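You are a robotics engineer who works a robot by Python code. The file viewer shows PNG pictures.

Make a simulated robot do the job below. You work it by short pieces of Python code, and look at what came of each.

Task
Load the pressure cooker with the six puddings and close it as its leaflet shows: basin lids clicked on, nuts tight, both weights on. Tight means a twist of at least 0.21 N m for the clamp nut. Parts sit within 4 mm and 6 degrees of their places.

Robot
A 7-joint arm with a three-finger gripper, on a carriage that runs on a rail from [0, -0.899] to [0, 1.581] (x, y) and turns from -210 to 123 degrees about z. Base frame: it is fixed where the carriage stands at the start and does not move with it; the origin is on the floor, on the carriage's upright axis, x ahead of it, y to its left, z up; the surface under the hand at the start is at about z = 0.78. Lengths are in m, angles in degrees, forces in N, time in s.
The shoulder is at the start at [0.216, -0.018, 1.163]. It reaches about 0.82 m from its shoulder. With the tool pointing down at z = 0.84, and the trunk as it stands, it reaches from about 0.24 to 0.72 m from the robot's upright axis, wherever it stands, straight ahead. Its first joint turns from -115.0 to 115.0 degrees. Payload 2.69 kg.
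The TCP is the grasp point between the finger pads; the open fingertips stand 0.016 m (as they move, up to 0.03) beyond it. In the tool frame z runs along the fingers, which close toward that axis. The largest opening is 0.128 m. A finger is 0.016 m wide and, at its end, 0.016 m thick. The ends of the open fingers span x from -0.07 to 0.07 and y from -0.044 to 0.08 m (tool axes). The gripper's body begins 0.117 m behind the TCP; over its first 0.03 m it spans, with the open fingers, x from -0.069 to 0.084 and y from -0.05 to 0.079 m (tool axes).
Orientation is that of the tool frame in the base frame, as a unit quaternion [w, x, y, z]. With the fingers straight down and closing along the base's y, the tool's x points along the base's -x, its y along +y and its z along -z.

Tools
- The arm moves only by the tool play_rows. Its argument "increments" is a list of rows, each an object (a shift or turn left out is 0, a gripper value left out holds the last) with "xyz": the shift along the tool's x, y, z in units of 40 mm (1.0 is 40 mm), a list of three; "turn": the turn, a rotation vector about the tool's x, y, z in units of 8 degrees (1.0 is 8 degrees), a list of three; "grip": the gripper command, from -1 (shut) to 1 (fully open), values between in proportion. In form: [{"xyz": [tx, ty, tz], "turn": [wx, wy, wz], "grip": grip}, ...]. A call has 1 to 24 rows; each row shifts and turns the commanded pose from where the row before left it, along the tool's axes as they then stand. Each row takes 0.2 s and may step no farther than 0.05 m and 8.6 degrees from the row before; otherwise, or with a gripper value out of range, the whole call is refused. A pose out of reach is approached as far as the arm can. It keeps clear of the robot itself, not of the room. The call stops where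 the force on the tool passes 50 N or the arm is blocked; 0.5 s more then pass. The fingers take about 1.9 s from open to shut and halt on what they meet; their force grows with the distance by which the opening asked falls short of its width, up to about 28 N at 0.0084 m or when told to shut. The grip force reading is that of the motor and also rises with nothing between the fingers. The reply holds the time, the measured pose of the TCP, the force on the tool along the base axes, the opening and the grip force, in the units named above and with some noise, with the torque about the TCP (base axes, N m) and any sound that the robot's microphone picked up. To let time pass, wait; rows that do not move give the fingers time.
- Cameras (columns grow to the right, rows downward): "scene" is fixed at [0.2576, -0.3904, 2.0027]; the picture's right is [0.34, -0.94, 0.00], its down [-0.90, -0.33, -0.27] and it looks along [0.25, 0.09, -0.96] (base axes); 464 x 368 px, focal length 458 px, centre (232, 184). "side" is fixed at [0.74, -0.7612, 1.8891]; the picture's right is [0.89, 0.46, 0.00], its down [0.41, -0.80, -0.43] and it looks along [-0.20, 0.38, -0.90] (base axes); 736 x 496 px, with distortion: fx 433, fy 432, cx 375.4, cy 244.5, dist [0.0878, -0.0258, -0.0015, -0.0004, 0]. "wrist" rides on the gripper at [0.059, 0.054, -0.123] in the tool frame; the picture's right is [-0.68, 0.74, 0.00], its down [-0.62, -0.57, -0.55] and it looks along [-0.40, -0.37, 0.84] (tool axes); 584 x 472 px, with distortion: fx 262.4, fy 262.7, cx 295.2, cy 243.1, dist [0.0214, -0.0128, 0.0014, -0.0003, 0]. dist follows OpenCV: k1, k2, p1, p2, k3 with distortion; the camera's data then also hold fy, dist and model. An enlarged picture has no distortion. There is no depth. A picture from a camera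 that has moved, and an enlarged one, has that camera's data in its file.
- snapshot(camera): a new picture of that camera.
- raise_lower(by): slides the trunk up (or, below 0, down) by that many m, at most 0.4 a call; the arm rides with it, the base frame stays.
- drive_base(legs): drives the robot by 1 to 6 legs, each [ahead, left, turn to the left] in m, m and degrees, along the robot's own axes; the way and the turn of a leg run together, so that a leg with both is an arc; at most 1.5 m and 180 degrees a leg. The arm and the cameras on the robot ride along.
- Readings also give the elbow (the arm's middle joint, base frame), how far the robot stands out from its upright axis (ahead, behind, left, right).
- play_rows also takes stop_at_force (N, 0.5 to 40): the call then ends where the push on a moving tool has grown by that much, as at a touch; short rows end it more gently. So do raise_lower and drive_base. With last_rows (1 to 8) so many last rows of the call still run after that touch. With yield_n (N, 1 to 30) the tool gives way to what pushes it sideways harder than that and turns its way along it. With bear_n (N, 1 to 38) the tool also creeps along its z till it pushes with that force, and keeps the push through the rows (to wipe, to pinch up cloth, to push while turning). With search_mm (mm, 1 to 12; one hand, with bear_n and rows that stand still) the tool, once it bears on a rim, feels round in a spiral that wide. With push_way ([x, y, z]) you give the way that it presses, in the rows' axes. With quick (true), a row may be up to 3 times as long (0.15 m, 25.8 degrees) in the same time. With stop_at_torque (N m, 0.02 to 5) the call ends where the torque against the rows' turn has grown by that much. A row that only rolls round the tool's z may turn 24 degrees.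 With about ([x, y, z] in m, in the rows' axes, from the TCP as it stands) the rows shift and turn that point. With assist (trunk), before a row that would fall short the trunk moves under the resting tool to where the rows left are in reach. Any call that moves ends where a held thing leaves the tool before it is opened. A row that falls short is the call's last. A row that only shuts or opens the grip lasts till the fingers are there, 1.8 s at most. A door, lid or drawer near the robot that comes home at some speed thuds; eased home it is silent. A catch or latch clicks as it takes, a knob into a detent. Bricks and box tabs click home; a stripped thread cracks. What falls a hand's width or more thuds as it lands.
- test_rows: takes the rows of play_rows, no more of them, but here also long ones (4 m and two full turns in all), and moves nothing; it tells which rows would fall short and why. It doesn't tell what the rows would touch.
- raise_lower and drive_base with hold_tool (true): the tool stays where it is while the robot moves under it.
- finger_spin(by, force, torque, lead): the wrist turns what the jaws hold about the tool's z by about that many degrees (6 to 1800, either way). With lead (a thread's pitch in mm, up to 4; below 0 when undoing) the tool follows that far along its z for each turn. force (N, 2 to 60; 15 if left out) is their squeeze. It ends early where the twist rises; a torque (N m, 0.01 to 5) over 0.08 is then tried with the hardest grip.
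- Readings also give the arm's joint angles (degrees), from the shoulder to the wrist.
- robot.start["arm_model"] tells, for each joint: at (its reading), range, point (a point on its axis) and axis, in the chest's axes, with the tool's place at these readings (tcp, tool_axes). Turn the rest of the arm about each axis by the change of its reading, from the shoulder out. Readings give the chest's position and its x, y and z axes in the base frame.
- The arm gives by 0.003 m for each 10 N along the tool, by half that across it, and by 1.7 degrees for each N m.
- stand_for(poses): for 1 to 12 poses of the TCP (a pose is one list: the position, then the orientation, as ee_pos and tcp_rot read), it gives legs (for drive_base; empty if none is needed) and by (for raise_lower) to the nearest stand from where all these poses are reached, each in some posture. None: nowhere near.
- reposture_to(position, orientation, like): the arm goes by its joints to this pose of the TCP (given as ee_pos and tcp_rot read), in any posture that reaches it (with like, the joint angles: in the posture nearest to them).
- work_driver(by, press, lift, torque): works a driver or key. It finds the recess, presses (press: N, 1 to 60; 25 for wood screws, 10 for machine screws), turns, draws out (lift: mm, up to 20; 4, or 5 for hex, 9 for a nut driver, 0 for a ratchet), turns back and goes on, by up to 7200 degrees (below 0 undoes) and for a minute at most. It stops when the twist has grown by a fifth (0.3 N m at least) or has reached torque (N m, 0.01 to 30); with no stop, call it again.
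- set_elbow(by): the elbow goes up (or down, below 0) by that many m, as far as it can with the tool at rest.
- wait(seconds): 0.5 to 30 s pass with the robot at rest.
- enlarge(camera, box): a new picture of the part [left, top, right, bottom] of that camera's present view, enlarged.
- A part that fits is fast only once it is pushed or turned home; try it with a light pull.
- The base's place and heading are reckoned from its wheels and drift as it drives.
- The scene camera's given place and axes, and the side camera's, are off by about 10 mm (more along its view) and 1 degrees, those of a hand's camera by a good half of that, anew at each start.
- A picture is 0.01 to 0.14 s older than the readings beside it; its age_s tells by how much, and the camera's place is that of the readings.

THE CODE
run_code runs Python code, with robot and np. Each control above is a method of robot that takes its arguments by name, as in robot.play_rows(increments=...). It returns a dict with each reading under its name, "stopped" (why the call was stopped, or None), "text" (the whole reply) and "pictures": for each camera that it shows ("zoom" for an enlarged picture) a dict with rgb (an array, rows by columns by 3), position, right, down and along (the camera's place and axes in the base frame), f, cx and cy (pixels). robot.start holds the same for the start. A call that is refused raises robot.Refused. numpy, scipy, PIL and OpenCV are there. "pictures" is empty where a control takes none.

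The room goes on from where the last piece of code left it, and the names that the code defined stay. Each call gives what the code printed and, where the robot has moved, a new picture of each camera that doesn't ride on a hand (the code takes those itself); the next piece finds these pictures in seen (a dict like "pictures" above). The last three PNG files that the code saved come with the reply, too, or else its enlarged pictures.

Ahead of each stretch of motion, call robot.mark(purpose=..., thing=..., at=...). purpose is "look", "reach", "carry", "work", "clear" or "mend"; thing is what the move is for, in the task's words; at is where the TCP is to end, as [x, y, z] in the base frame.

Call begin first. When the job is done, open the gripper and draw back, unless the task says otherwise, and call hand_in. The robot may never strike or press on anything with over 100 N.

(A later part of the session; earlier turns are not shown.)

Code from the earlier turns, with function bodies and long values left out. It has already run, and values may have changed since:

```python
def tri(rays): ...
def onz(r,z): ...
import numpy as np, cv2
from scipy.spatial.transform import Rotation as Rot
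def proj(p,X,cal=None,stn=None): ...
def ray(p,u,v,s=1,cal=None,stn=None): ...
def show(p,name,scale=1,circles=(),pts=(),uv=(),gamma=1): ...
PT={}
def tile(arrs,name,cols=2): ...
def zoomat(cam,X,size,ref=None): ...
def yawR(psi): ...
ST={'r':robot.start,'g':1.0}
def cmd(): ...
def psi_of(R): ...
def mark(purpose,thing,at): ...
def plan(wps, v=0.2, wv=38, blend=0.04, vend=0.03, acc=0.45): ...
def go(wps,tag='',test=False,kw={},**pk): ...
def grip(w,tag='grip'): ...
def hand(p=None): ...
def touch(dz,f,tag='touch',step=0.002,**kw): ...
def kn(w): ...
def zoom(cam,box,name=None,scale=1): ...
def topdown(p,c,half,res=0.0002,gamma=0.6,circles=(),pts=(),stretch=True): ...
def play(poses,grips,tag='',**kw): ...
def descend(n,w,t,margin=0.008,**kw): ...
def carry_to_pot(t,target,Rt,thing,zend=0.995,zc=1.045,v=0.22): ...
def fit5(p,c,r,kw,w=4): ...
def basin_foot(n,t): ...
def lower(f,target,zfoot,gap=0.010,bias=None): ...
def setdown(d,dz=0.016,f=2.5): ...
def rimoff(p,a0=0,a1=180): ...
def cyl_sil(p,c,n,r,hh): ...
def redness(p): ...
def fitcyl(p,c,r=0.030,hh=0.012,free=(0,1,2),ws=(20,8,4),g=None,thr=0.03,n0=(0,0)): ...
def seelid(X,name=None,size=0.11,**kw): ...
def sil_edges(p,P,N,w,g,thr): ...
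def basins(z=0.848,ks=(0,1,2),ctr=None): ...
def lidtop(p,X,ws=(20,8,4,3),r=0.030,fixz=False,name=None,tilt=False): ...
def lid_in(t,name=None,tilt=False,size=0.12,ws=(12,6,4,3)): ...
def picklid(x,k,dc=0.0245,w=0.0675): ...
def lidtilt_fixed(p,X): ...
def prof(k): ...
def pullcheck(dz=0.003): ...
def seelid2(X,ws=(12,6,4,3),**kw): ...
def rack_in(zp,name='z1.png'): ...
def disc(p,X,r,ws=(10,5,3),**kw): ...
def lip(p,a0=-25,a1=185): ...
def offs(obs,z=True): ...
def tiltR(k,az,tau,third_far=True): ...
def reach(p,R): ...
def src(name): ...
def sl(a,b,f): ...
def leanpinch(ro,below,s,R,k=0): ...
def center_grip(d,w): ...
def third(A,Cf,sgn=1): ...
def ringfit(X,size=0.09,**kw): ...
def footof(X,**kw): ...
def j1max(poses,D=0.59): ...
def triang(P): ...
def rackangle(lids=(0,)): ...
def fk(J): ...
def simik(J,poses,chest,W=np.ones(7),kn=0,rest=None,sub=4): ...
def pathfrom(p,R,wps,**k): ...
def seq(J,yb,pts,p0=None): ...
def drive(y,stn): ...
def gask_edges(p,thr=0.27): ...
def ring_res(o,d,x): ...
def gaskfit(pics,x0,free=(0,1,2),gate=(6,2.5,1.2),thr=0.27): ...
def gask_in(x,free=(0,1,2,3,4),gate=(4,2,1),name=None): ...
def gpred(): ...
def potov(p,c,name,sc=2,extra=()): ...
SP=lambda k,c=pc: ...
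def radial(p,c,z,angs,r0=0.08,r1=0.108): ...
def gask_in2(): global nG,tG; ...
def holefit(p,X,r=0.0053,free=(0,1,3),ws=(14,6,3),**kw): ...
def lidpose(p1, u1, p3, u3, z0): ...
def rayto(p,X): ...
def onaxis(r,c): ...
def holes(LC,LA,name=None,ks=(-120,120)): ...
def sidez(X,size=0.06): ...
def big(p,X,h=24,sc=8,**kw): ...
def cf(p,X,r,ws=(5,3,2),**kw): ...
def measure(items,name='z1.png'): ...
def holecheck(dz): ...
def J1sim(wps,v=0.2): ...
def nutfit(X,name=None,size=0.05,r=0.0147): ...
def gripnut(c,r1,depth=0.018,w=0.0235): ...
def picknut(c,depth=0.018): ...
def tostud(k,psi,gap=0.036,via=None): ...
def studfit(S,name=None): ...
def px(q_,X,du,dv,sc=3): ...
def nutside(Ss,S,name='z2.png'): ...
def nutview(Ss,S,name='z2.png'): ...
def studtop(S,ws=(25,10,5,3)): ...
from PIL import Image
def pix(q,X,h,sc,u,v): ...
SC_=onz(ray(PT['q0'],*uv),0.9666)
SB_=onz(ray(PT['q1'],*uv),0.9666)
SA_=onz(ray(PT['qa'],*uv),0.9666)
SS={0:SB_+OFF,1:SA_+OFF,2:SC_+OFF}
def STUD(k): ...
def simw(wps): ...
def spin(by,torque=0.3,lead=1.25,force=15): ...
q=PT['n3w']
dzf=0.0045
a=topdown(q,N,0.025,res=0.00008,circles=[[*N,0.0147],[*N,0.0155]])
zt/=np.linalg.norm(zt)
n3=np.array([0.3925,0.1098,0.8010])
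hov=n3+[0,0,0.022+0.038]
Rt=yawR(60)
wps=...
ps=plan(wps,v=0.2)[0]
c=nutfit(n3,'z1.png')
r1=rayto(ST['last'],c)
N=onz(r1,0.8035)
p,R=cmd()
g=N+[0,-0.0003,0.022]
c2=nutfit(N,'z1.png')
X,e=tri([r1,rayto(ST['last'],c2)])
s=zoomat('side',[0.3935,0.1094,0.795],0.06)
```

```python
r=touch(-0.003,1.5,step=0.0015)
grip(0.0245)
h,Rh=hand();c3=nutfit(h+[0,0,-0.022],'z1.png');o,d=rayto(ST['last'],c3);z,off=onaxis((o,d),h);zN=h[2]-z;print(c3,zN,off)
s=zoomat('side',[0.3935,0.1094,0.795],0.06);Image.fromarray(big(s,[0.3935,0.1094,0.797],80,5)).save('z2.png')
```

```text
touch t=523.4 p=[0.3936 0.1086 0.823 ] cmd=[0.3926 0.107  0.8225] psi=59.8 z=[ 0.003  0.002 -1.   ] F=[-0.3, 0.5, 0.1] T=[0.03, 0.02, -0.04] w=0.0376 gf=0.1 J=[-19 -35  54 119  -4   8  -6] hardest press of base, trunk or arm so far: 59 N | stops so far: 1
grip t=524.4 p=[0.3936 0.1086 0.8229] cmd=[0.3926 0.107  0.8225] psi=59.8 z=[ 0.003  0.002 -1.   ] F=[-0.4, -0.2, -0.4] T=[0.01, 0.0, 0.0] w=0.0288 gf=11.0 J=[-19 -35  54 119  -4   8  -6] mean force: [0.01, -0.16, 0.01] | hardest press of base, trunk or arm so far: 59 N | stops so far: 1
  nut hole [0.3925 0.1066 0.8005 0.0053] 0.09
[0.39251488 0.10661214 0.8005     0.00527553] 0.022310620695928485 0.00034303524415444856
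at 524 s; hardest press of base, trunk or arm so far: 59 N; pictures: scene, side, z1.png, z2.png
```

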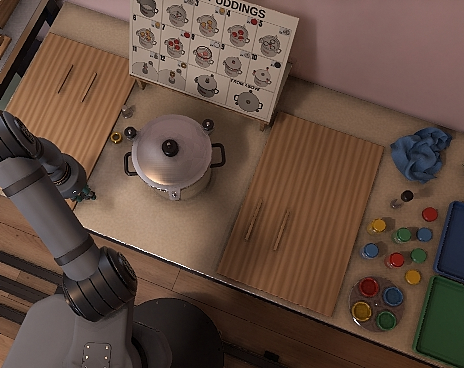

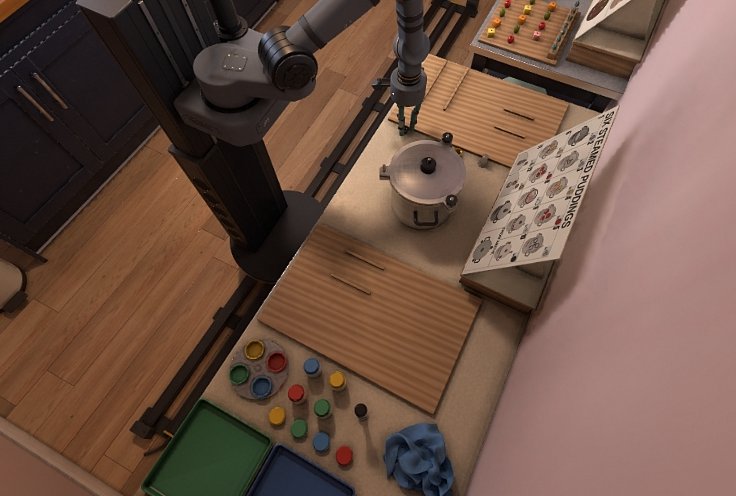

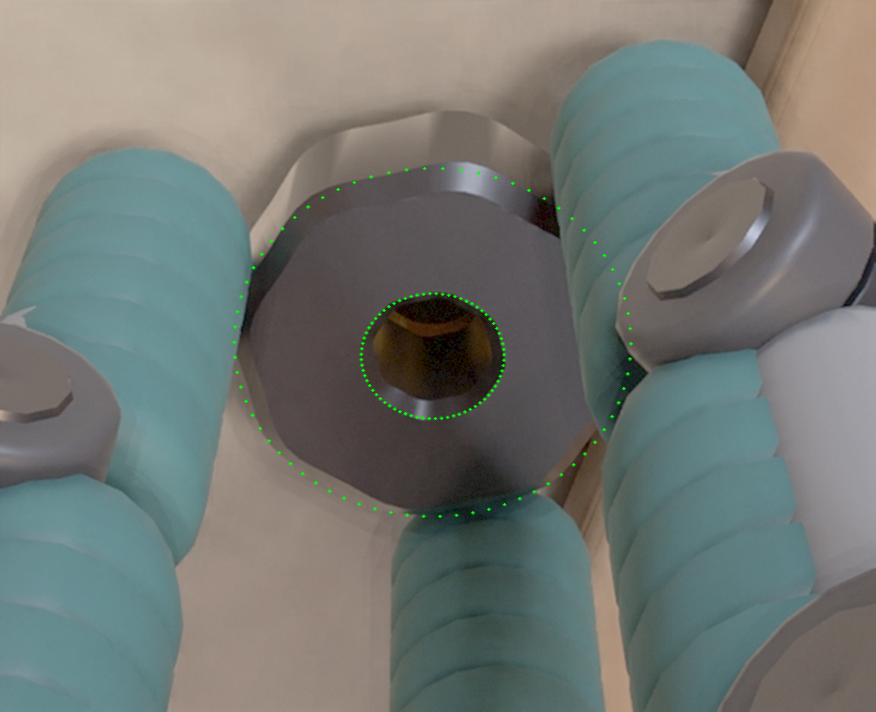

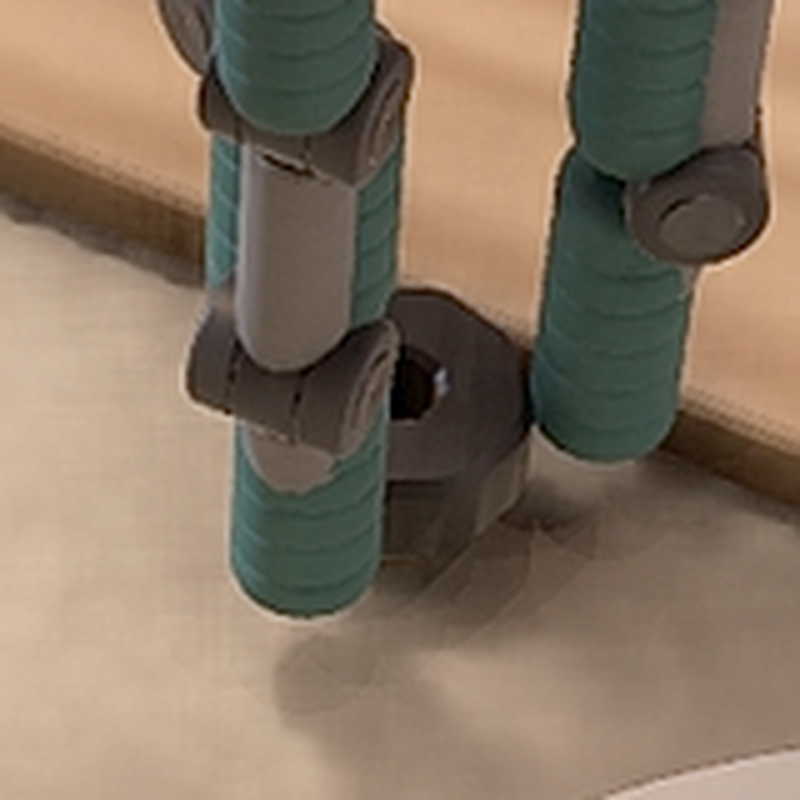

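```python
p,R=cmd();S=SC_+[-0.001,-0.0005,0];SS[2]=S.copy();Rt=yawR(30);mark('carry','clamp nut',S+[0,0,0.022]);zc=S[2]+zN+0.018+0.036
wps=[dict(p=p+[0,0,0.04],b=0.02,v=0.10),dict(p=[0.40,0.06,1.05],b=0.09,R=sl(R,Rt,0.4)),dict(p=[*S[:2],zc+0.016],R=Rt,b=0.016),dict(p=[*S[:2],zc])]
ps=plan(wps,v=0.2)[0]
print([ (np.round(np.linalg.norm((a-[0.553,-0.104,0])[:2]),3).item(),round(a[2].item(),3)) for a,b in ps])
assert J1sim(wps)<86
go(wps,v=0.2)
q=studfit(S,'z1.png');print(proj(q,S))
q2=zoomat('side',SC_+[0,0,0.02],0.12);show(q2,'z2.png',1.5,gamma=0.7,pts=[SC_,[*cmd()[0][:2],cmd()[0][2]-zN]]);
h,Rh=hand();cn=nutfit(h+[0,0,-zN],'z3.png');print((cn[:3]-h).round(4),cn[3])
```

```text
[(0.265, 0.84), (0.264, 0.859), (0.26, 0.885), (0.252, 0.923), (0.243, 0.961), (0.231, 0.998), (0.21, 1.029), (0.182, 1.047), (0.153, 1.054), (0.129, 1.055), (0.114, 1.057), (0.112, 1.058), (0.114, 1.054), (0.115, 1.043)]
  J end [  8. -24.   5. 132. -13.  49. -27.] J1max 8.0 J2min -35.0
 t=527.6 p=[ 0.4518 -0.1548  1.0412] cmd=[ 0.4509 -0.156   1.0429] psi=29.9 z=[ 0.006 -0.    -1.   ] F=[0.6, 0.6, -0.3] T=[-0.01, 0.04, 0.02] w=0.0288 gf=11.2 J=[  8 -24   5 133 -13  48 -26] hardest press of base, trunk or arm so far: 59 N | stops so far: 1
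[[293.26832047 238.6404543 ]]
  nut hole [ 0.4508 -0.1563  1.0206  0.0053] 0.08
[-0.0001 -0.0003 -0.0223] 0.005272653088028075
at 528 s; hardest press of base, trunk or arm so far: 59 N; pictures: scene, side, z1.png, z2.png, z3.png
```

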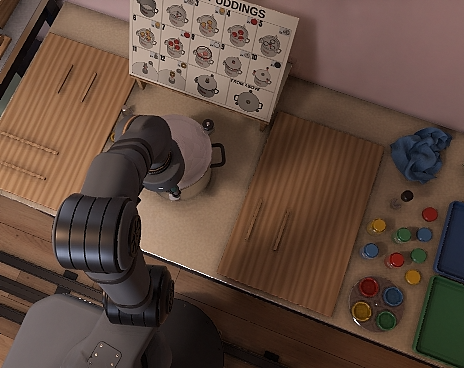

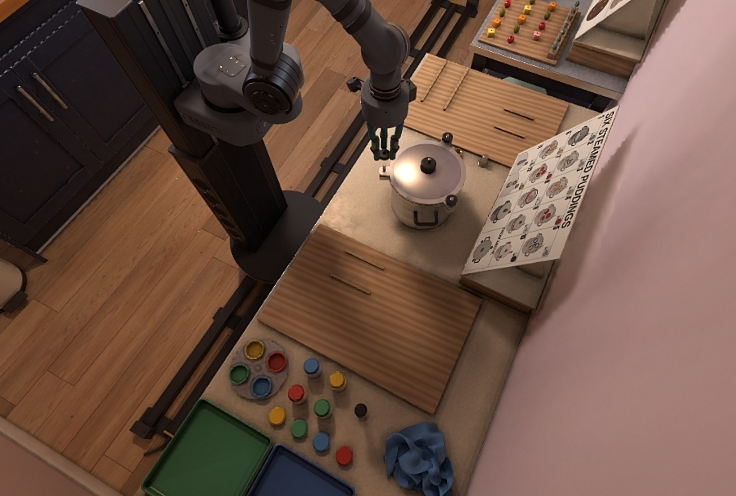

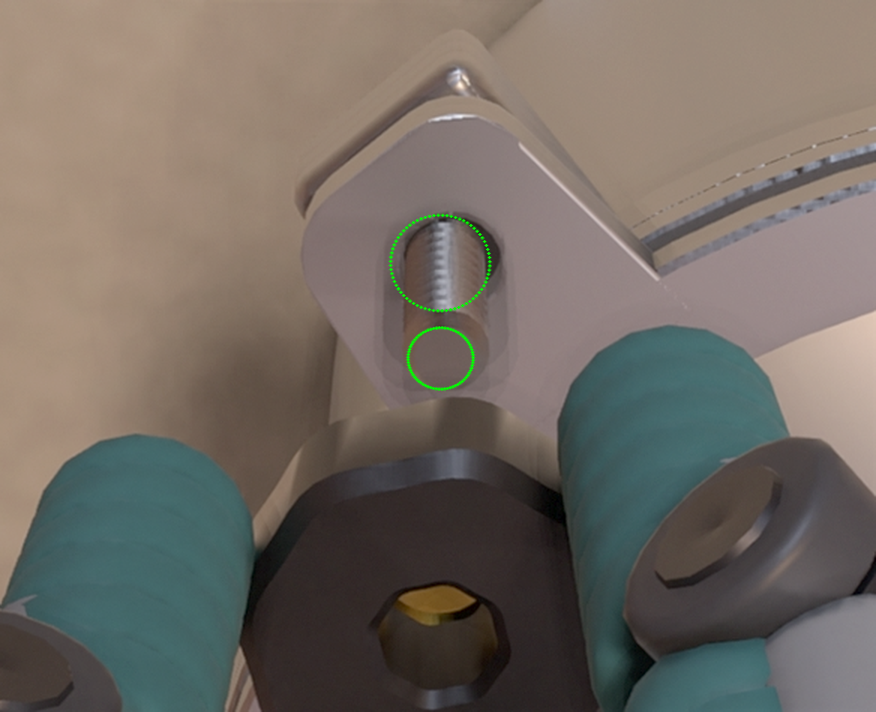

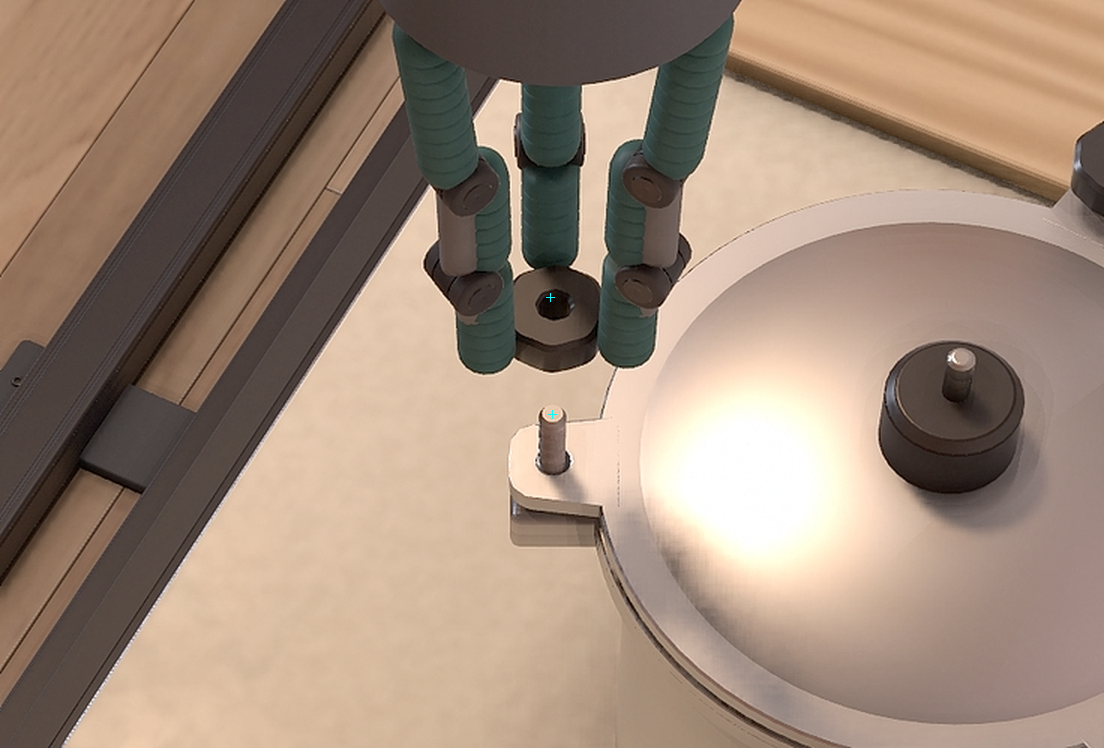

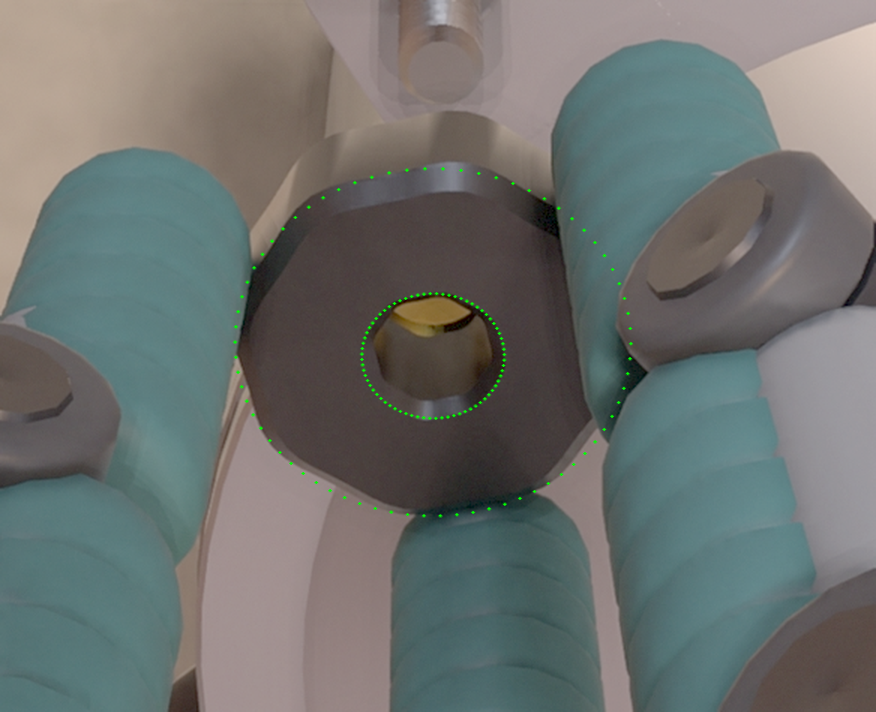

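```python
p,R=cmd();S=np.array([p[0]-0.0006,p[1]+0.0005,0.9676]);SS[2]=S.copy()
go([dict(p=[*S[:2],p[2]-0.018],b=0.005),dict(p=[*S[:2],S[2]+zN+0.018+0.005])],v=0.08)
d=nutside(SC_,S)
```

```text
t=528.5 p=[ 0.4501 -0.1534  1.0126] cmd=[ 0.4503 -0.1555  1.0129] psi=29.9 z=[ 0.006  0.002 -1.   ] F=[0.7, 0.0, 0.6] T=[-0.02, 0.0, 0.03] w=0.0288 gf=11.0 J=[  8 -24  10 136 -10  39 -24] hardest press of base, trunk or arm so far: 59 N | stops so far: 1
  side: nut - stud [-0.0019  0.0009  0.023 ]
at 529 s; hardest press of base, trunk or arm so far: 59 N; pictures: scene, side, z2.png
```

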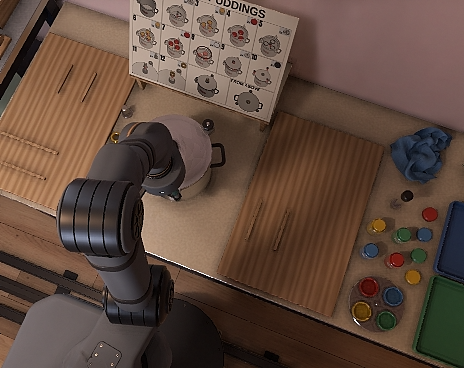

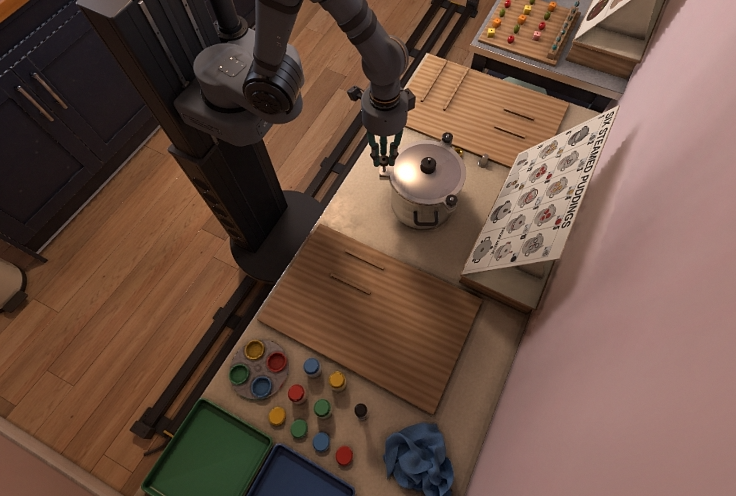

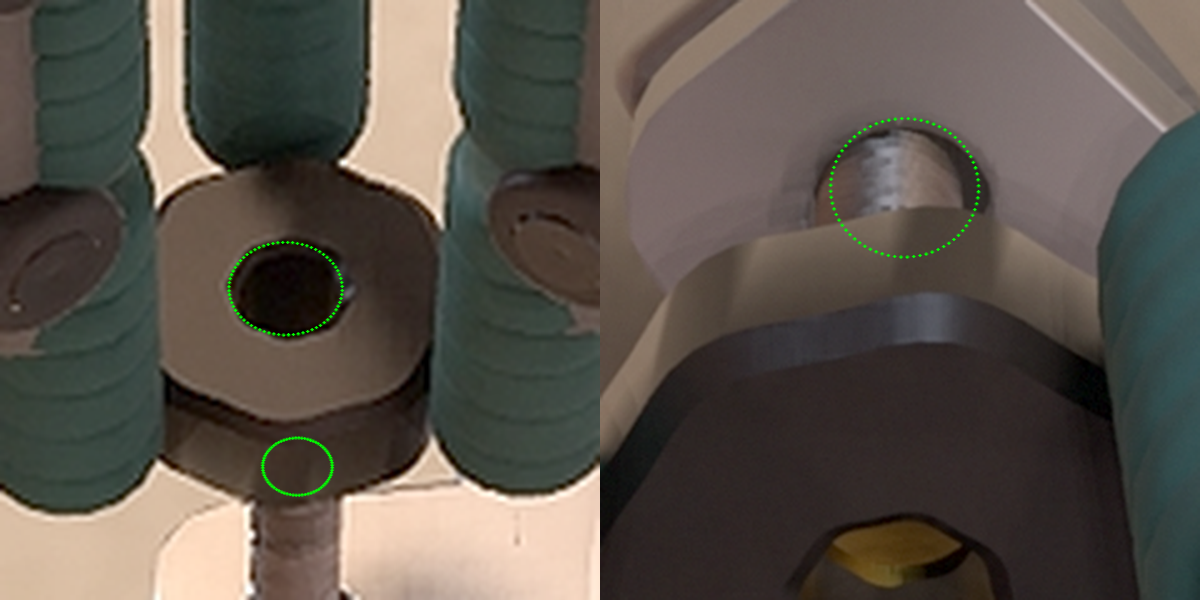

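```python
p,R=cmd();d=np.array([0.001,-0.0007,0]);S=S+d;SS[2]=S.copy()
poses=[(p+d+[0,0,-0.001-0.002*i],R) for i in range(16)]
r=play(poses,[None]*16,'touch',stop_at_force=2.5)
nutview(SC_,S)
```

```text
touch t=531.9 p=[ 0.4506 -0.155   0.9873] cmd=[ 0.4513 -0.1562  0.9876] psi=29.9 z=[ 0.006  0.002 -1.   ] F=[-0.4, -0.1, -0.3] T=[-0.01, 0.0, -0.01] w=0.0288 gf=10.6 J=[  8 -24  14 138  -8  32 -22] hardest press of base, trunk or arm so far: 59 N | stops so far: 1 | stopped in row 14: the force on the tool changed by as much as was asked; the commanded pose now lies on the row's line, as far along as the tool got
at 532 s; hardest press of base, trunk or arm so far: 59 N; pictures: scene, side, z2.png
```

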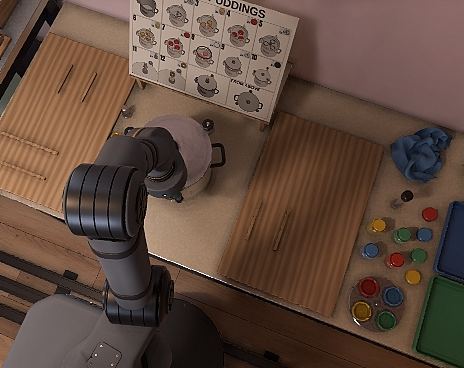

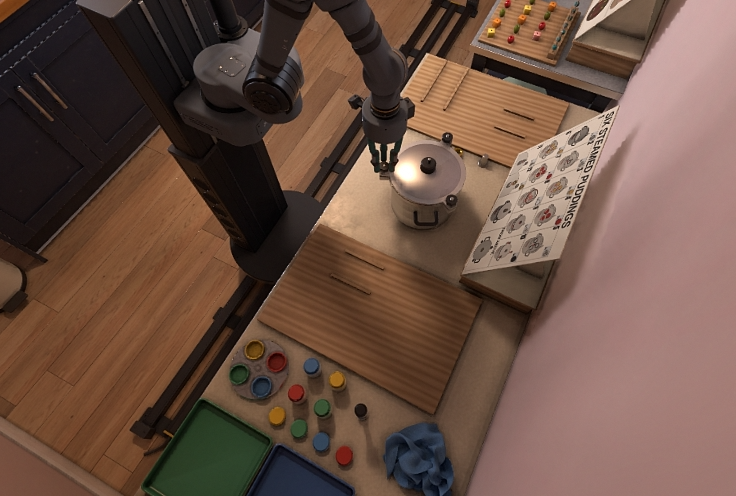

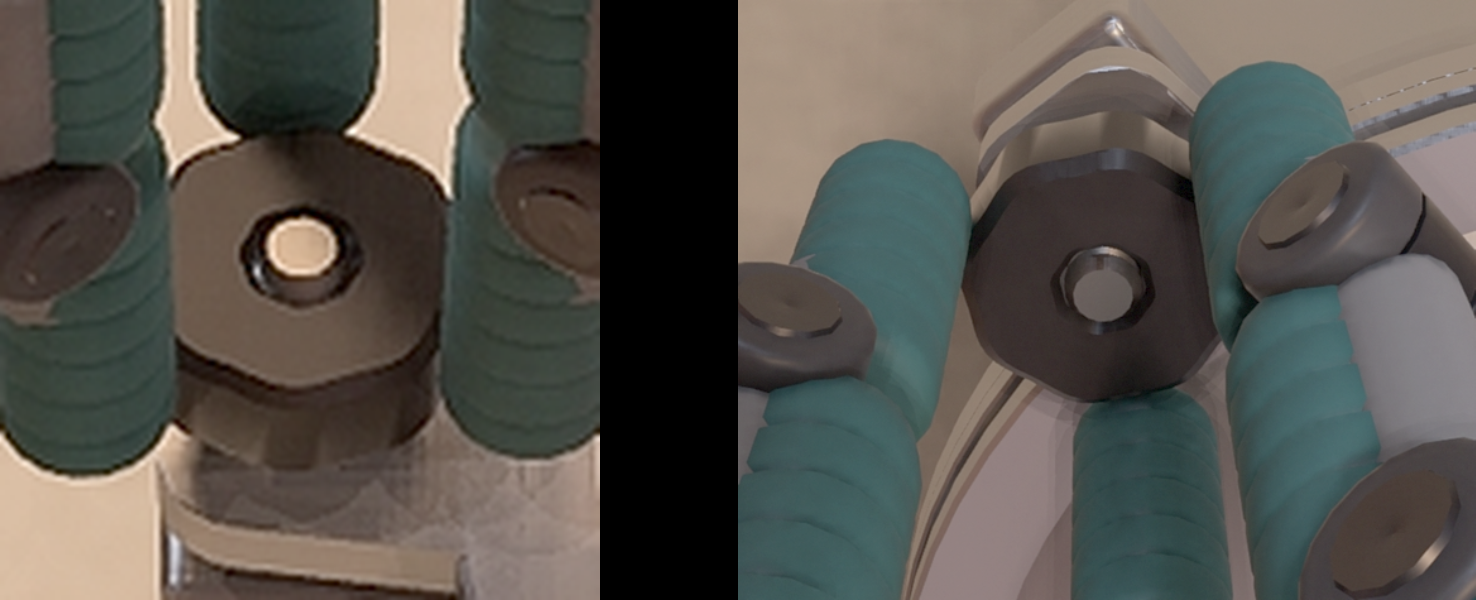

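```python
p,R=cmd();mark('work','clamp nut',p-[0,0,0.009])
grip(0.036);play([(p-[0,0,0.0055],R)],[None])
r=spin(1500,0.3,lead=1.25)
nutview(SC_,S)
```

```text
grip t=532.4 p=[ 0.4518 -0.1556  0.9881] cmd=[ 0.4513 -0.1562  0.9876] psi=29.9 z=[ 0.004  0.001 -1.   ] F=[0.9, -0.4, 0.6] T=[0.01, 0.01, -0.02] w=0.0363 gf=0.0 J=[  8 -23  14 138  -8  32 -22] mean force: [0.29, 0.09, 0.27] | hardest press of base, trunk or arm so far: 59 N | stops so far: 1
 t=533.0 p=[ 0.4521 -0.1543  0.9823] cmd=[ 0.4513 -0.1562  0.9821] psi=29.9 z=[ 0.004  0.001 -1.   ] F=[0.6, -0.6, 1.9] T=[-0.02, -0.01, -0.01] w=0.0363 gf=0.1 J=[  8 -23  15 138  -8  30 -21] hardest press of base, trunk or arm so far: 59 N | stops so far: 1
spin t=599.1 p=[ 0.4504 -0.1539  0.9799] cmd=[ 0.4504 -0.1539  0.9799] psi=-110.9 z=[ 0.01 -0.01 -1.  ] F=[1.1, 0.3, 0.6] T=[0.0, -0.03, 0.0] w=0.0426 gf=0.1 J=[-25  30  17 138  -8  29 100] mean force: [-0.17, 0.01, -0.14] | hardest press of base, trunk or arm so far: 59 N | stops so far: 1 | fingers rolled: 1052.0 | strokes: 8 | stopped: the twist at the wrist rose to the torque asked for
at 599 s; hardest press of base, trunk or arm so far: 59 N; pictures: scene, side, z2.png
```

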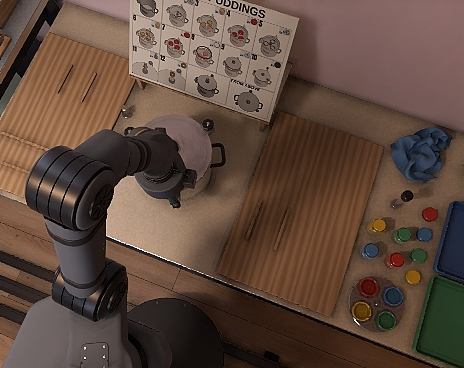

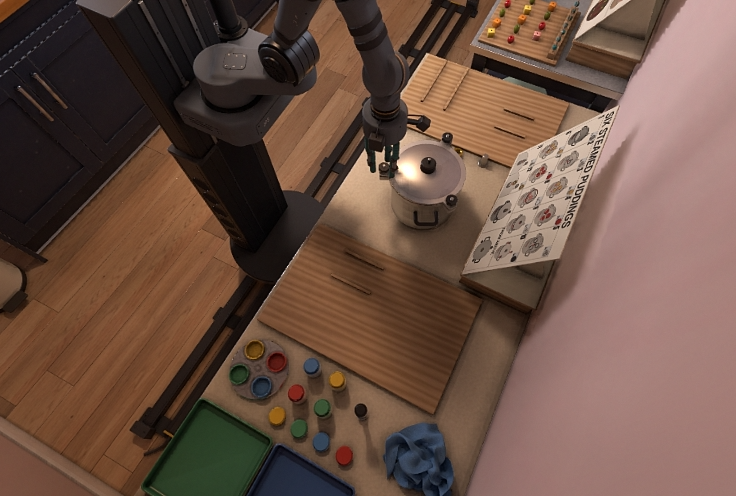

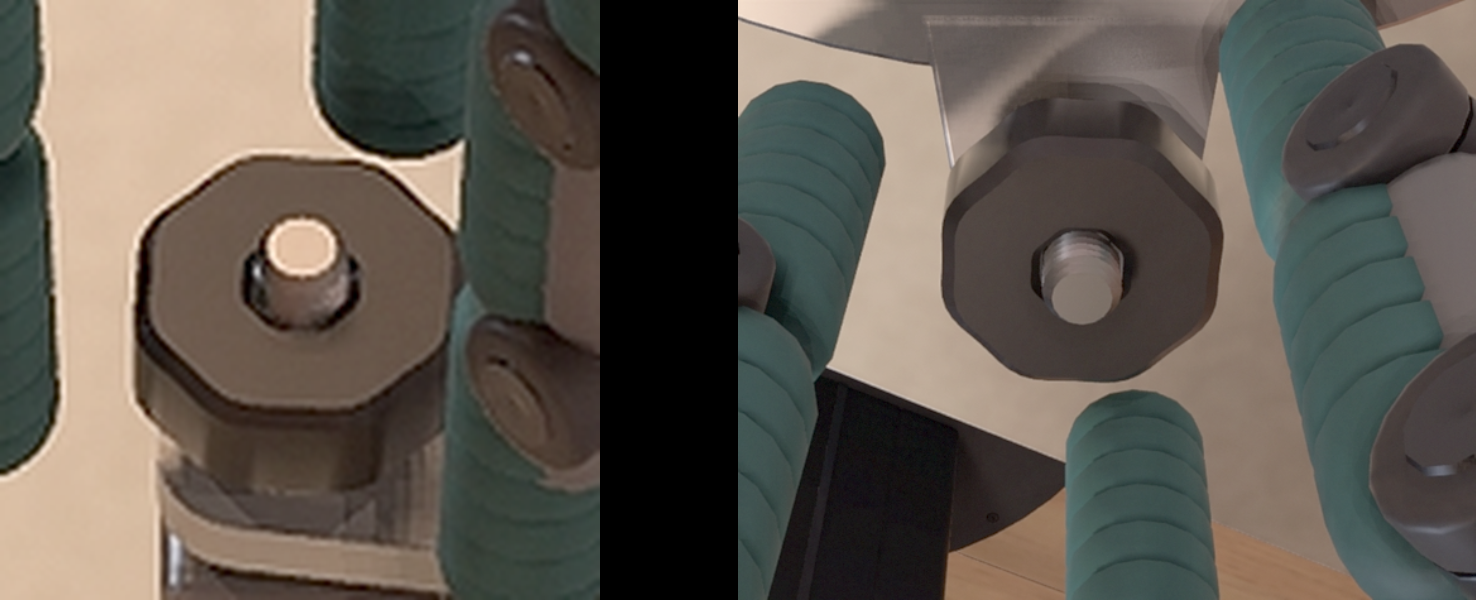

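```python
p,R=cmd();zt=np.array([0.005,-0.008,-1]);zt/=np.linalg.norm(zt)
ST['cmd']=(ST['cmd'][0],Rot.from_rotvec(np.cross([0,0,-1],zt))*yawR(psi_of(R)));p,R=cmd()
S=SA_+[-0.001,-0.0005,0];Rt=yawR(-20);mark('reach','clamp nut',[*S[:2],0.979])
wps=[dict(p=p+[0,0,0.048],b=0.02,v=0.12),dict(p=[0.495,-0.066,1.03],R=sl(R,Rt,0.5),b=0.06),dict(p=[*S[:2],1.028],R=Rt,b=0.02),dict(p=[*S[:2],1.004])]
ps=plan(wps,v=0.2,wv=42)[0]
print([ (np.round(np.linalg.norm((a-[0.553,-0.104,0])[:2]),3).item(),round(a[2].item(),3)) for a,b in ps])
assert J1sim(wps)<86
go(wps,v=0.2,wv=42)
h=cmd()[0];q=zoomat('wrist',[*h[:2],0.963],0.05);ST['last']=q
show(q,'z1.png',1.5,[[*h[:2],0.9666,0.003],[*h[:2],0.9605,0.0147]],gamma=0.55)
s=zoomat('side',[0.553,-0.1027,0.95],0.28);show(s,'z2.png',1.5,gamma=0.7,pts=[SA_,SB_,SC_]);
```

```text
[(0.114, 0.998), (0.112, 1.02), (0.103, 1.028), (0.091, 1.029), (0.081, 1.029), (0.073, 1.029), (0.068, 1.029), (0.067, 1.029), (0.069, 1.029), (0.075, 1.029), (0.084, 1.029), (0.095, 1.029), (0.108, 1.028), (0.113, 1.015), (0.113, 1.004)]
  J end [-23.   0.  33.  99. -15.  57.  28.] J1max -23.0 J2min 0.0
 t=602.5 p=[0.5586 0.0094 1.0053] cmd=[0.5581 0.0093 1.004 ] psi=-19.8 z=[-0.003 -0.004 -1.   ] F=[-0.7, -0.2, 0.1] T=[0.0, -0.02, 0.06] w=0.0426 gf=0.1 J=[-23   0  33  98 -16  58  28] hardest press of base, trunk or arm so far: 59 N | stops so far: 1
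at 602 s; hardest press of base, trunk or arm so far: 59 N; pictures: scene, side, z1.png, z2.png
```

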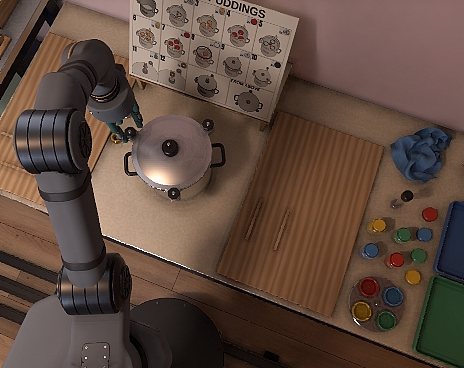

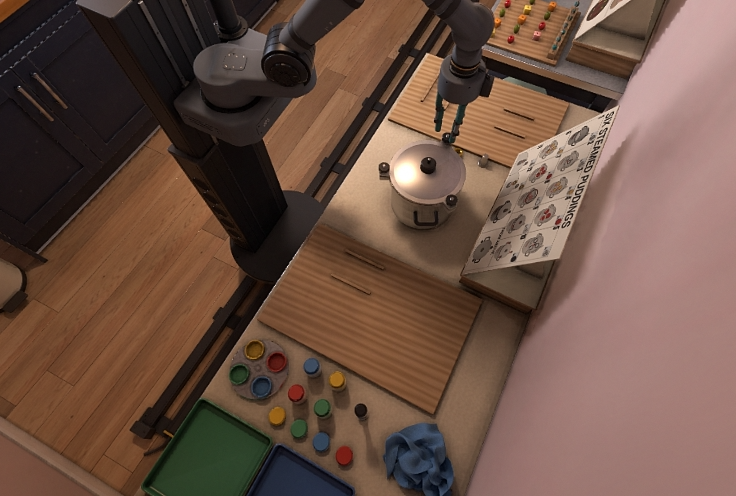

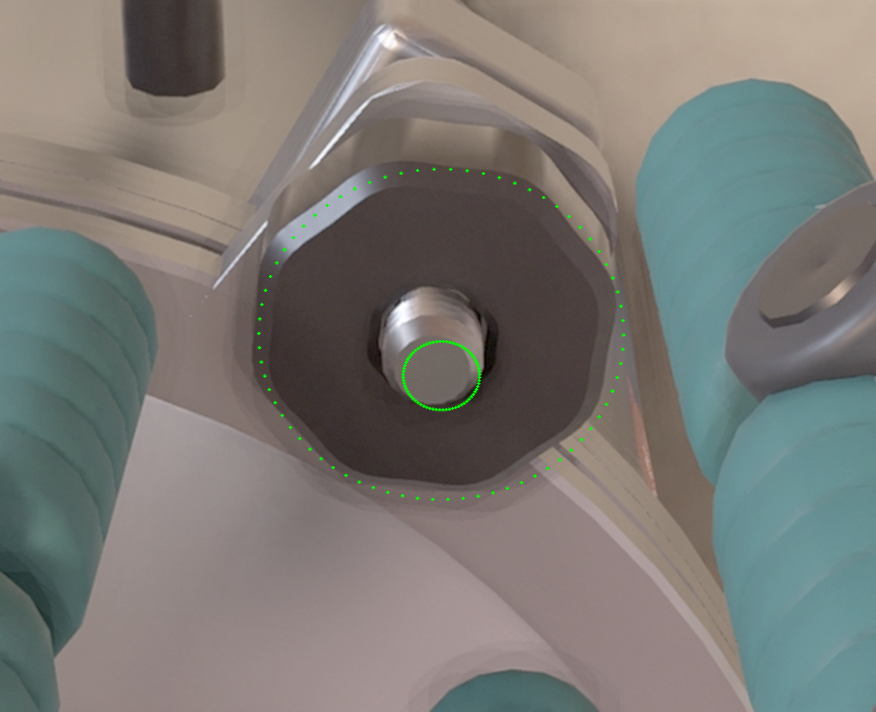

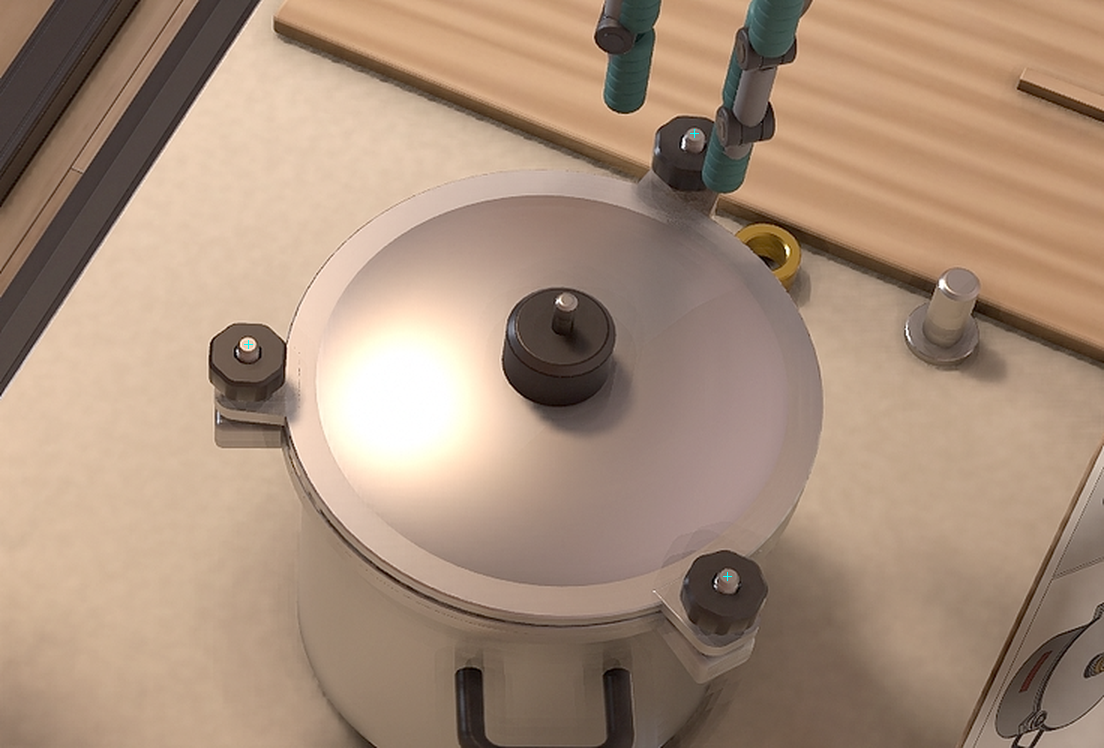

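```python
PT['Bq']=zoomat('side',SB_,0.06);PT['Cq']=zoomat('side',SC_,0.06)
p,R=cmd();go([dict(p=[p[0]+0.0003,p[1],0.9775])],v=0.08)
h=cmd()[0];qa=zoomat('wrist',[*h[:2],0.963],0.05);PT['Abefore']=qa
mark('work','clamp nut',h)
r=spin(400,0.3,lead=1.25)
h=cmd()[0];qb=zoomat('wrist',[*h[:2],0.963],0.05)
tile([topdown(qa,[*h[:2],0.9618],0.025,res=0.0001),topdown(qb,[*h[:2],0.9618],0.025,res=0.0001)],'z1.png')
s=zoomat('side',[0.553,-0.1027,0.95],0.28);show(s,'z2.png',1.5,gamma=0.7,pts=[SA_,SB_,SC_]);
```

```text
t=603.4 p=[0.5601 0.009  0.9777] cmd=[0.5584 0.0093 0.9775] psi=-19.9 z=[-0.003 -0.004 -1.   ] F=[-0.1, -0.4, 0.6] T=[0.02, 0.03, 0.0] w=0.0426 gf=0.1 J=[-23   1  36 100 -14  52  29] hardest press of base, trunk or arm so far: 59 N | stops so far: 1
spin t=615.7 p=[0.5588 0.0091 0.976 ] cmd=[0.5588 0.0091 0.976 ] psi=-17.4 z=[ 0.002 -0.002 -1.   ] F=[0.4, -0.1, -1.2] T=[0.01, 0.01, 0.01] w=0.0436 gf=0.0 J=[-22   0  36 100 -14  51  28] mean force: [0.08, 0.32, 0.13] | hardest press of base, trunk or arm so far: 59 N | stops so far: 1 | fingers rolled: 41.0 | strokes: 2 | stopped: the twist at the wrist rose to the torque asked for
at 616 s; hardest press of base, trunk or arm so far: 59 N; pictures: scene, side, z1.png, z2.png
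```

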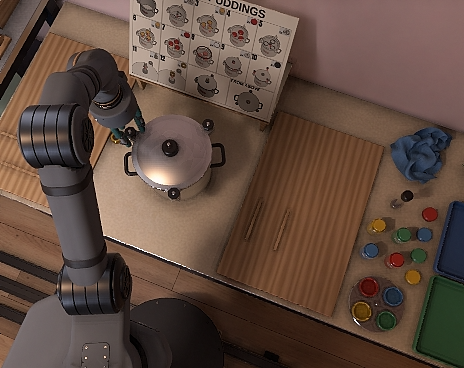

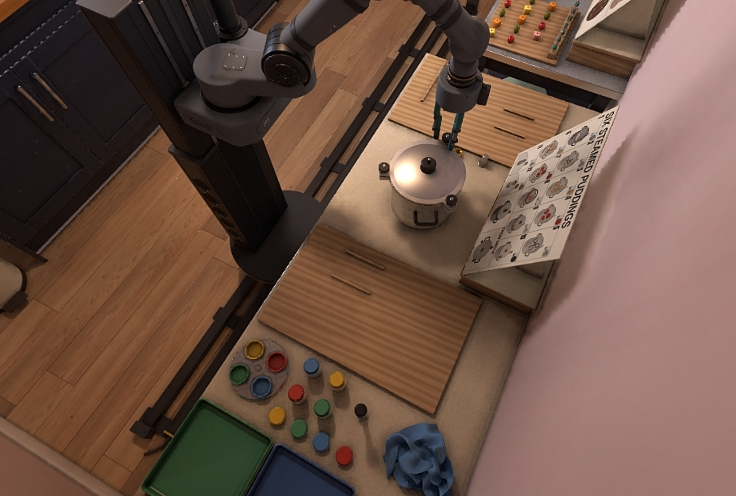

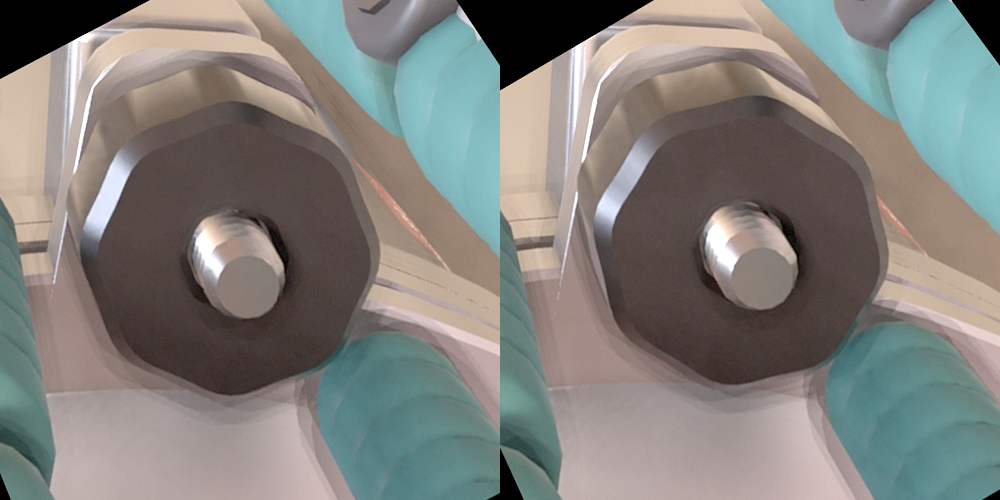

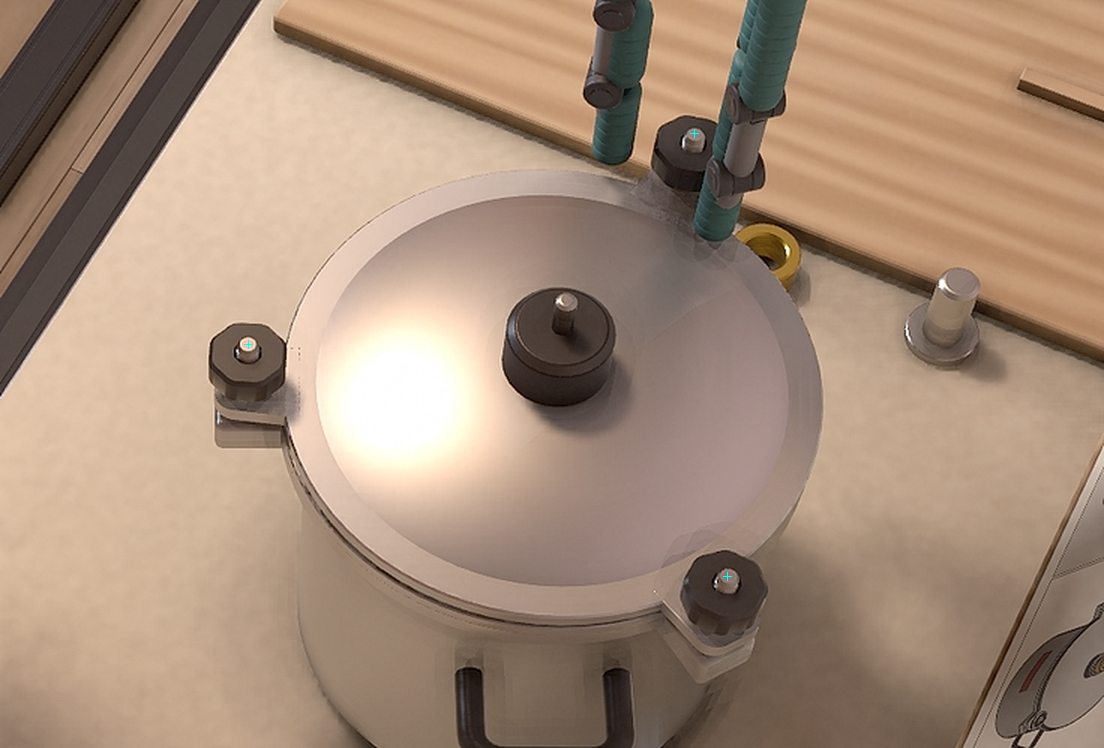

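```python
C0=(SA_+SB_+SC_)/3;print(C0)
V0=np.array([*C0[:2],0.995])
qs=zoomat('side',V0,0.06);qc=zoomat('scene',V0,0.06);qw=zoomat('wrist',V0-[0,0,0.01],0.07)
PT['vs'],PT['vc'],PT['vw']=qs,qc,qw
tile([big(qs,V0-[0,0,0.012],60,5,circles=[[*V0,0.003]]),big(qc,V0-[0,0,0.012],60,5,circles=[[*V0,0.003]]),show(qw,None,1.2,[[*V0,0.003]],gamma=0.6)],'z1.png',3)
W0=np.array([0.6624,0.1086,0.820]);ws=zoomat('side',W0,0.06);wc=zoomat('scene',W0,0.06);PT['ws'],PT['wc']=ws,wc
tile([big(ws,W0-[0,0,0.018],60,5,circles=[[*W0,0.007],[*W0[:2],0.786,0.016]]),big(wc,W0-[0,0,0.018],60,5,circles=[[*W0,0.007],[*W0[:2],0.786,0.016]])],'z2.png')
zoom('scene',[130,50,210,100],'z3.png',2);
```

```text
[ 0.55305329 -0.10413913  0.9666    ]
at 616 s; hardest press of base, trunk or arm so far: 59 N; pictures: z2.png, z3.png
```

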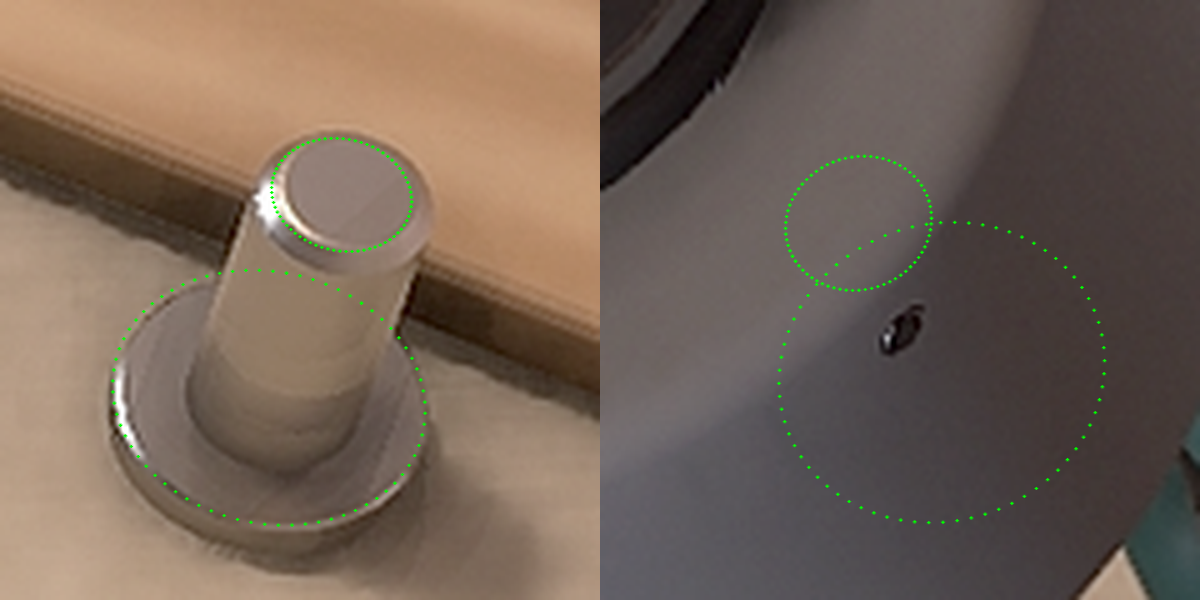

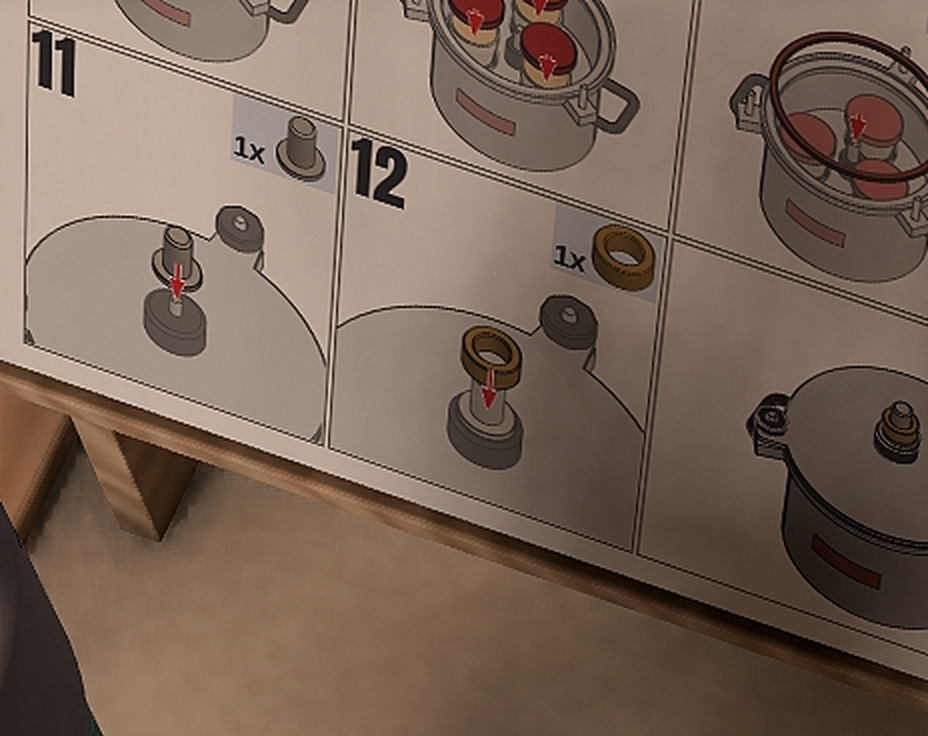

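View z1.png

```text
The path z1.png is not an absolute path, it should start with `/`. Maybe you meant /z1.png?
```

```python
import os;print(os.getcwd(),Image.open('z1.png').size)
tile([big(qs,V0-[0,0,0.012],60,5,circles=[[*V0,0.003]]),big(qc,V0-[0,0,0.012],60,5,circles=[[*V0,0.003]])],'z4.png',2)
show(qw,'z5.png',1.2,[[*V0,0.003]],gamma=0.6);
```

```text
/workdir/runs/start0 (2100, 600)
at 616 s; hardest press of base, trunk or arm so far: 59 N; pictures: z4.png, z5.png
```

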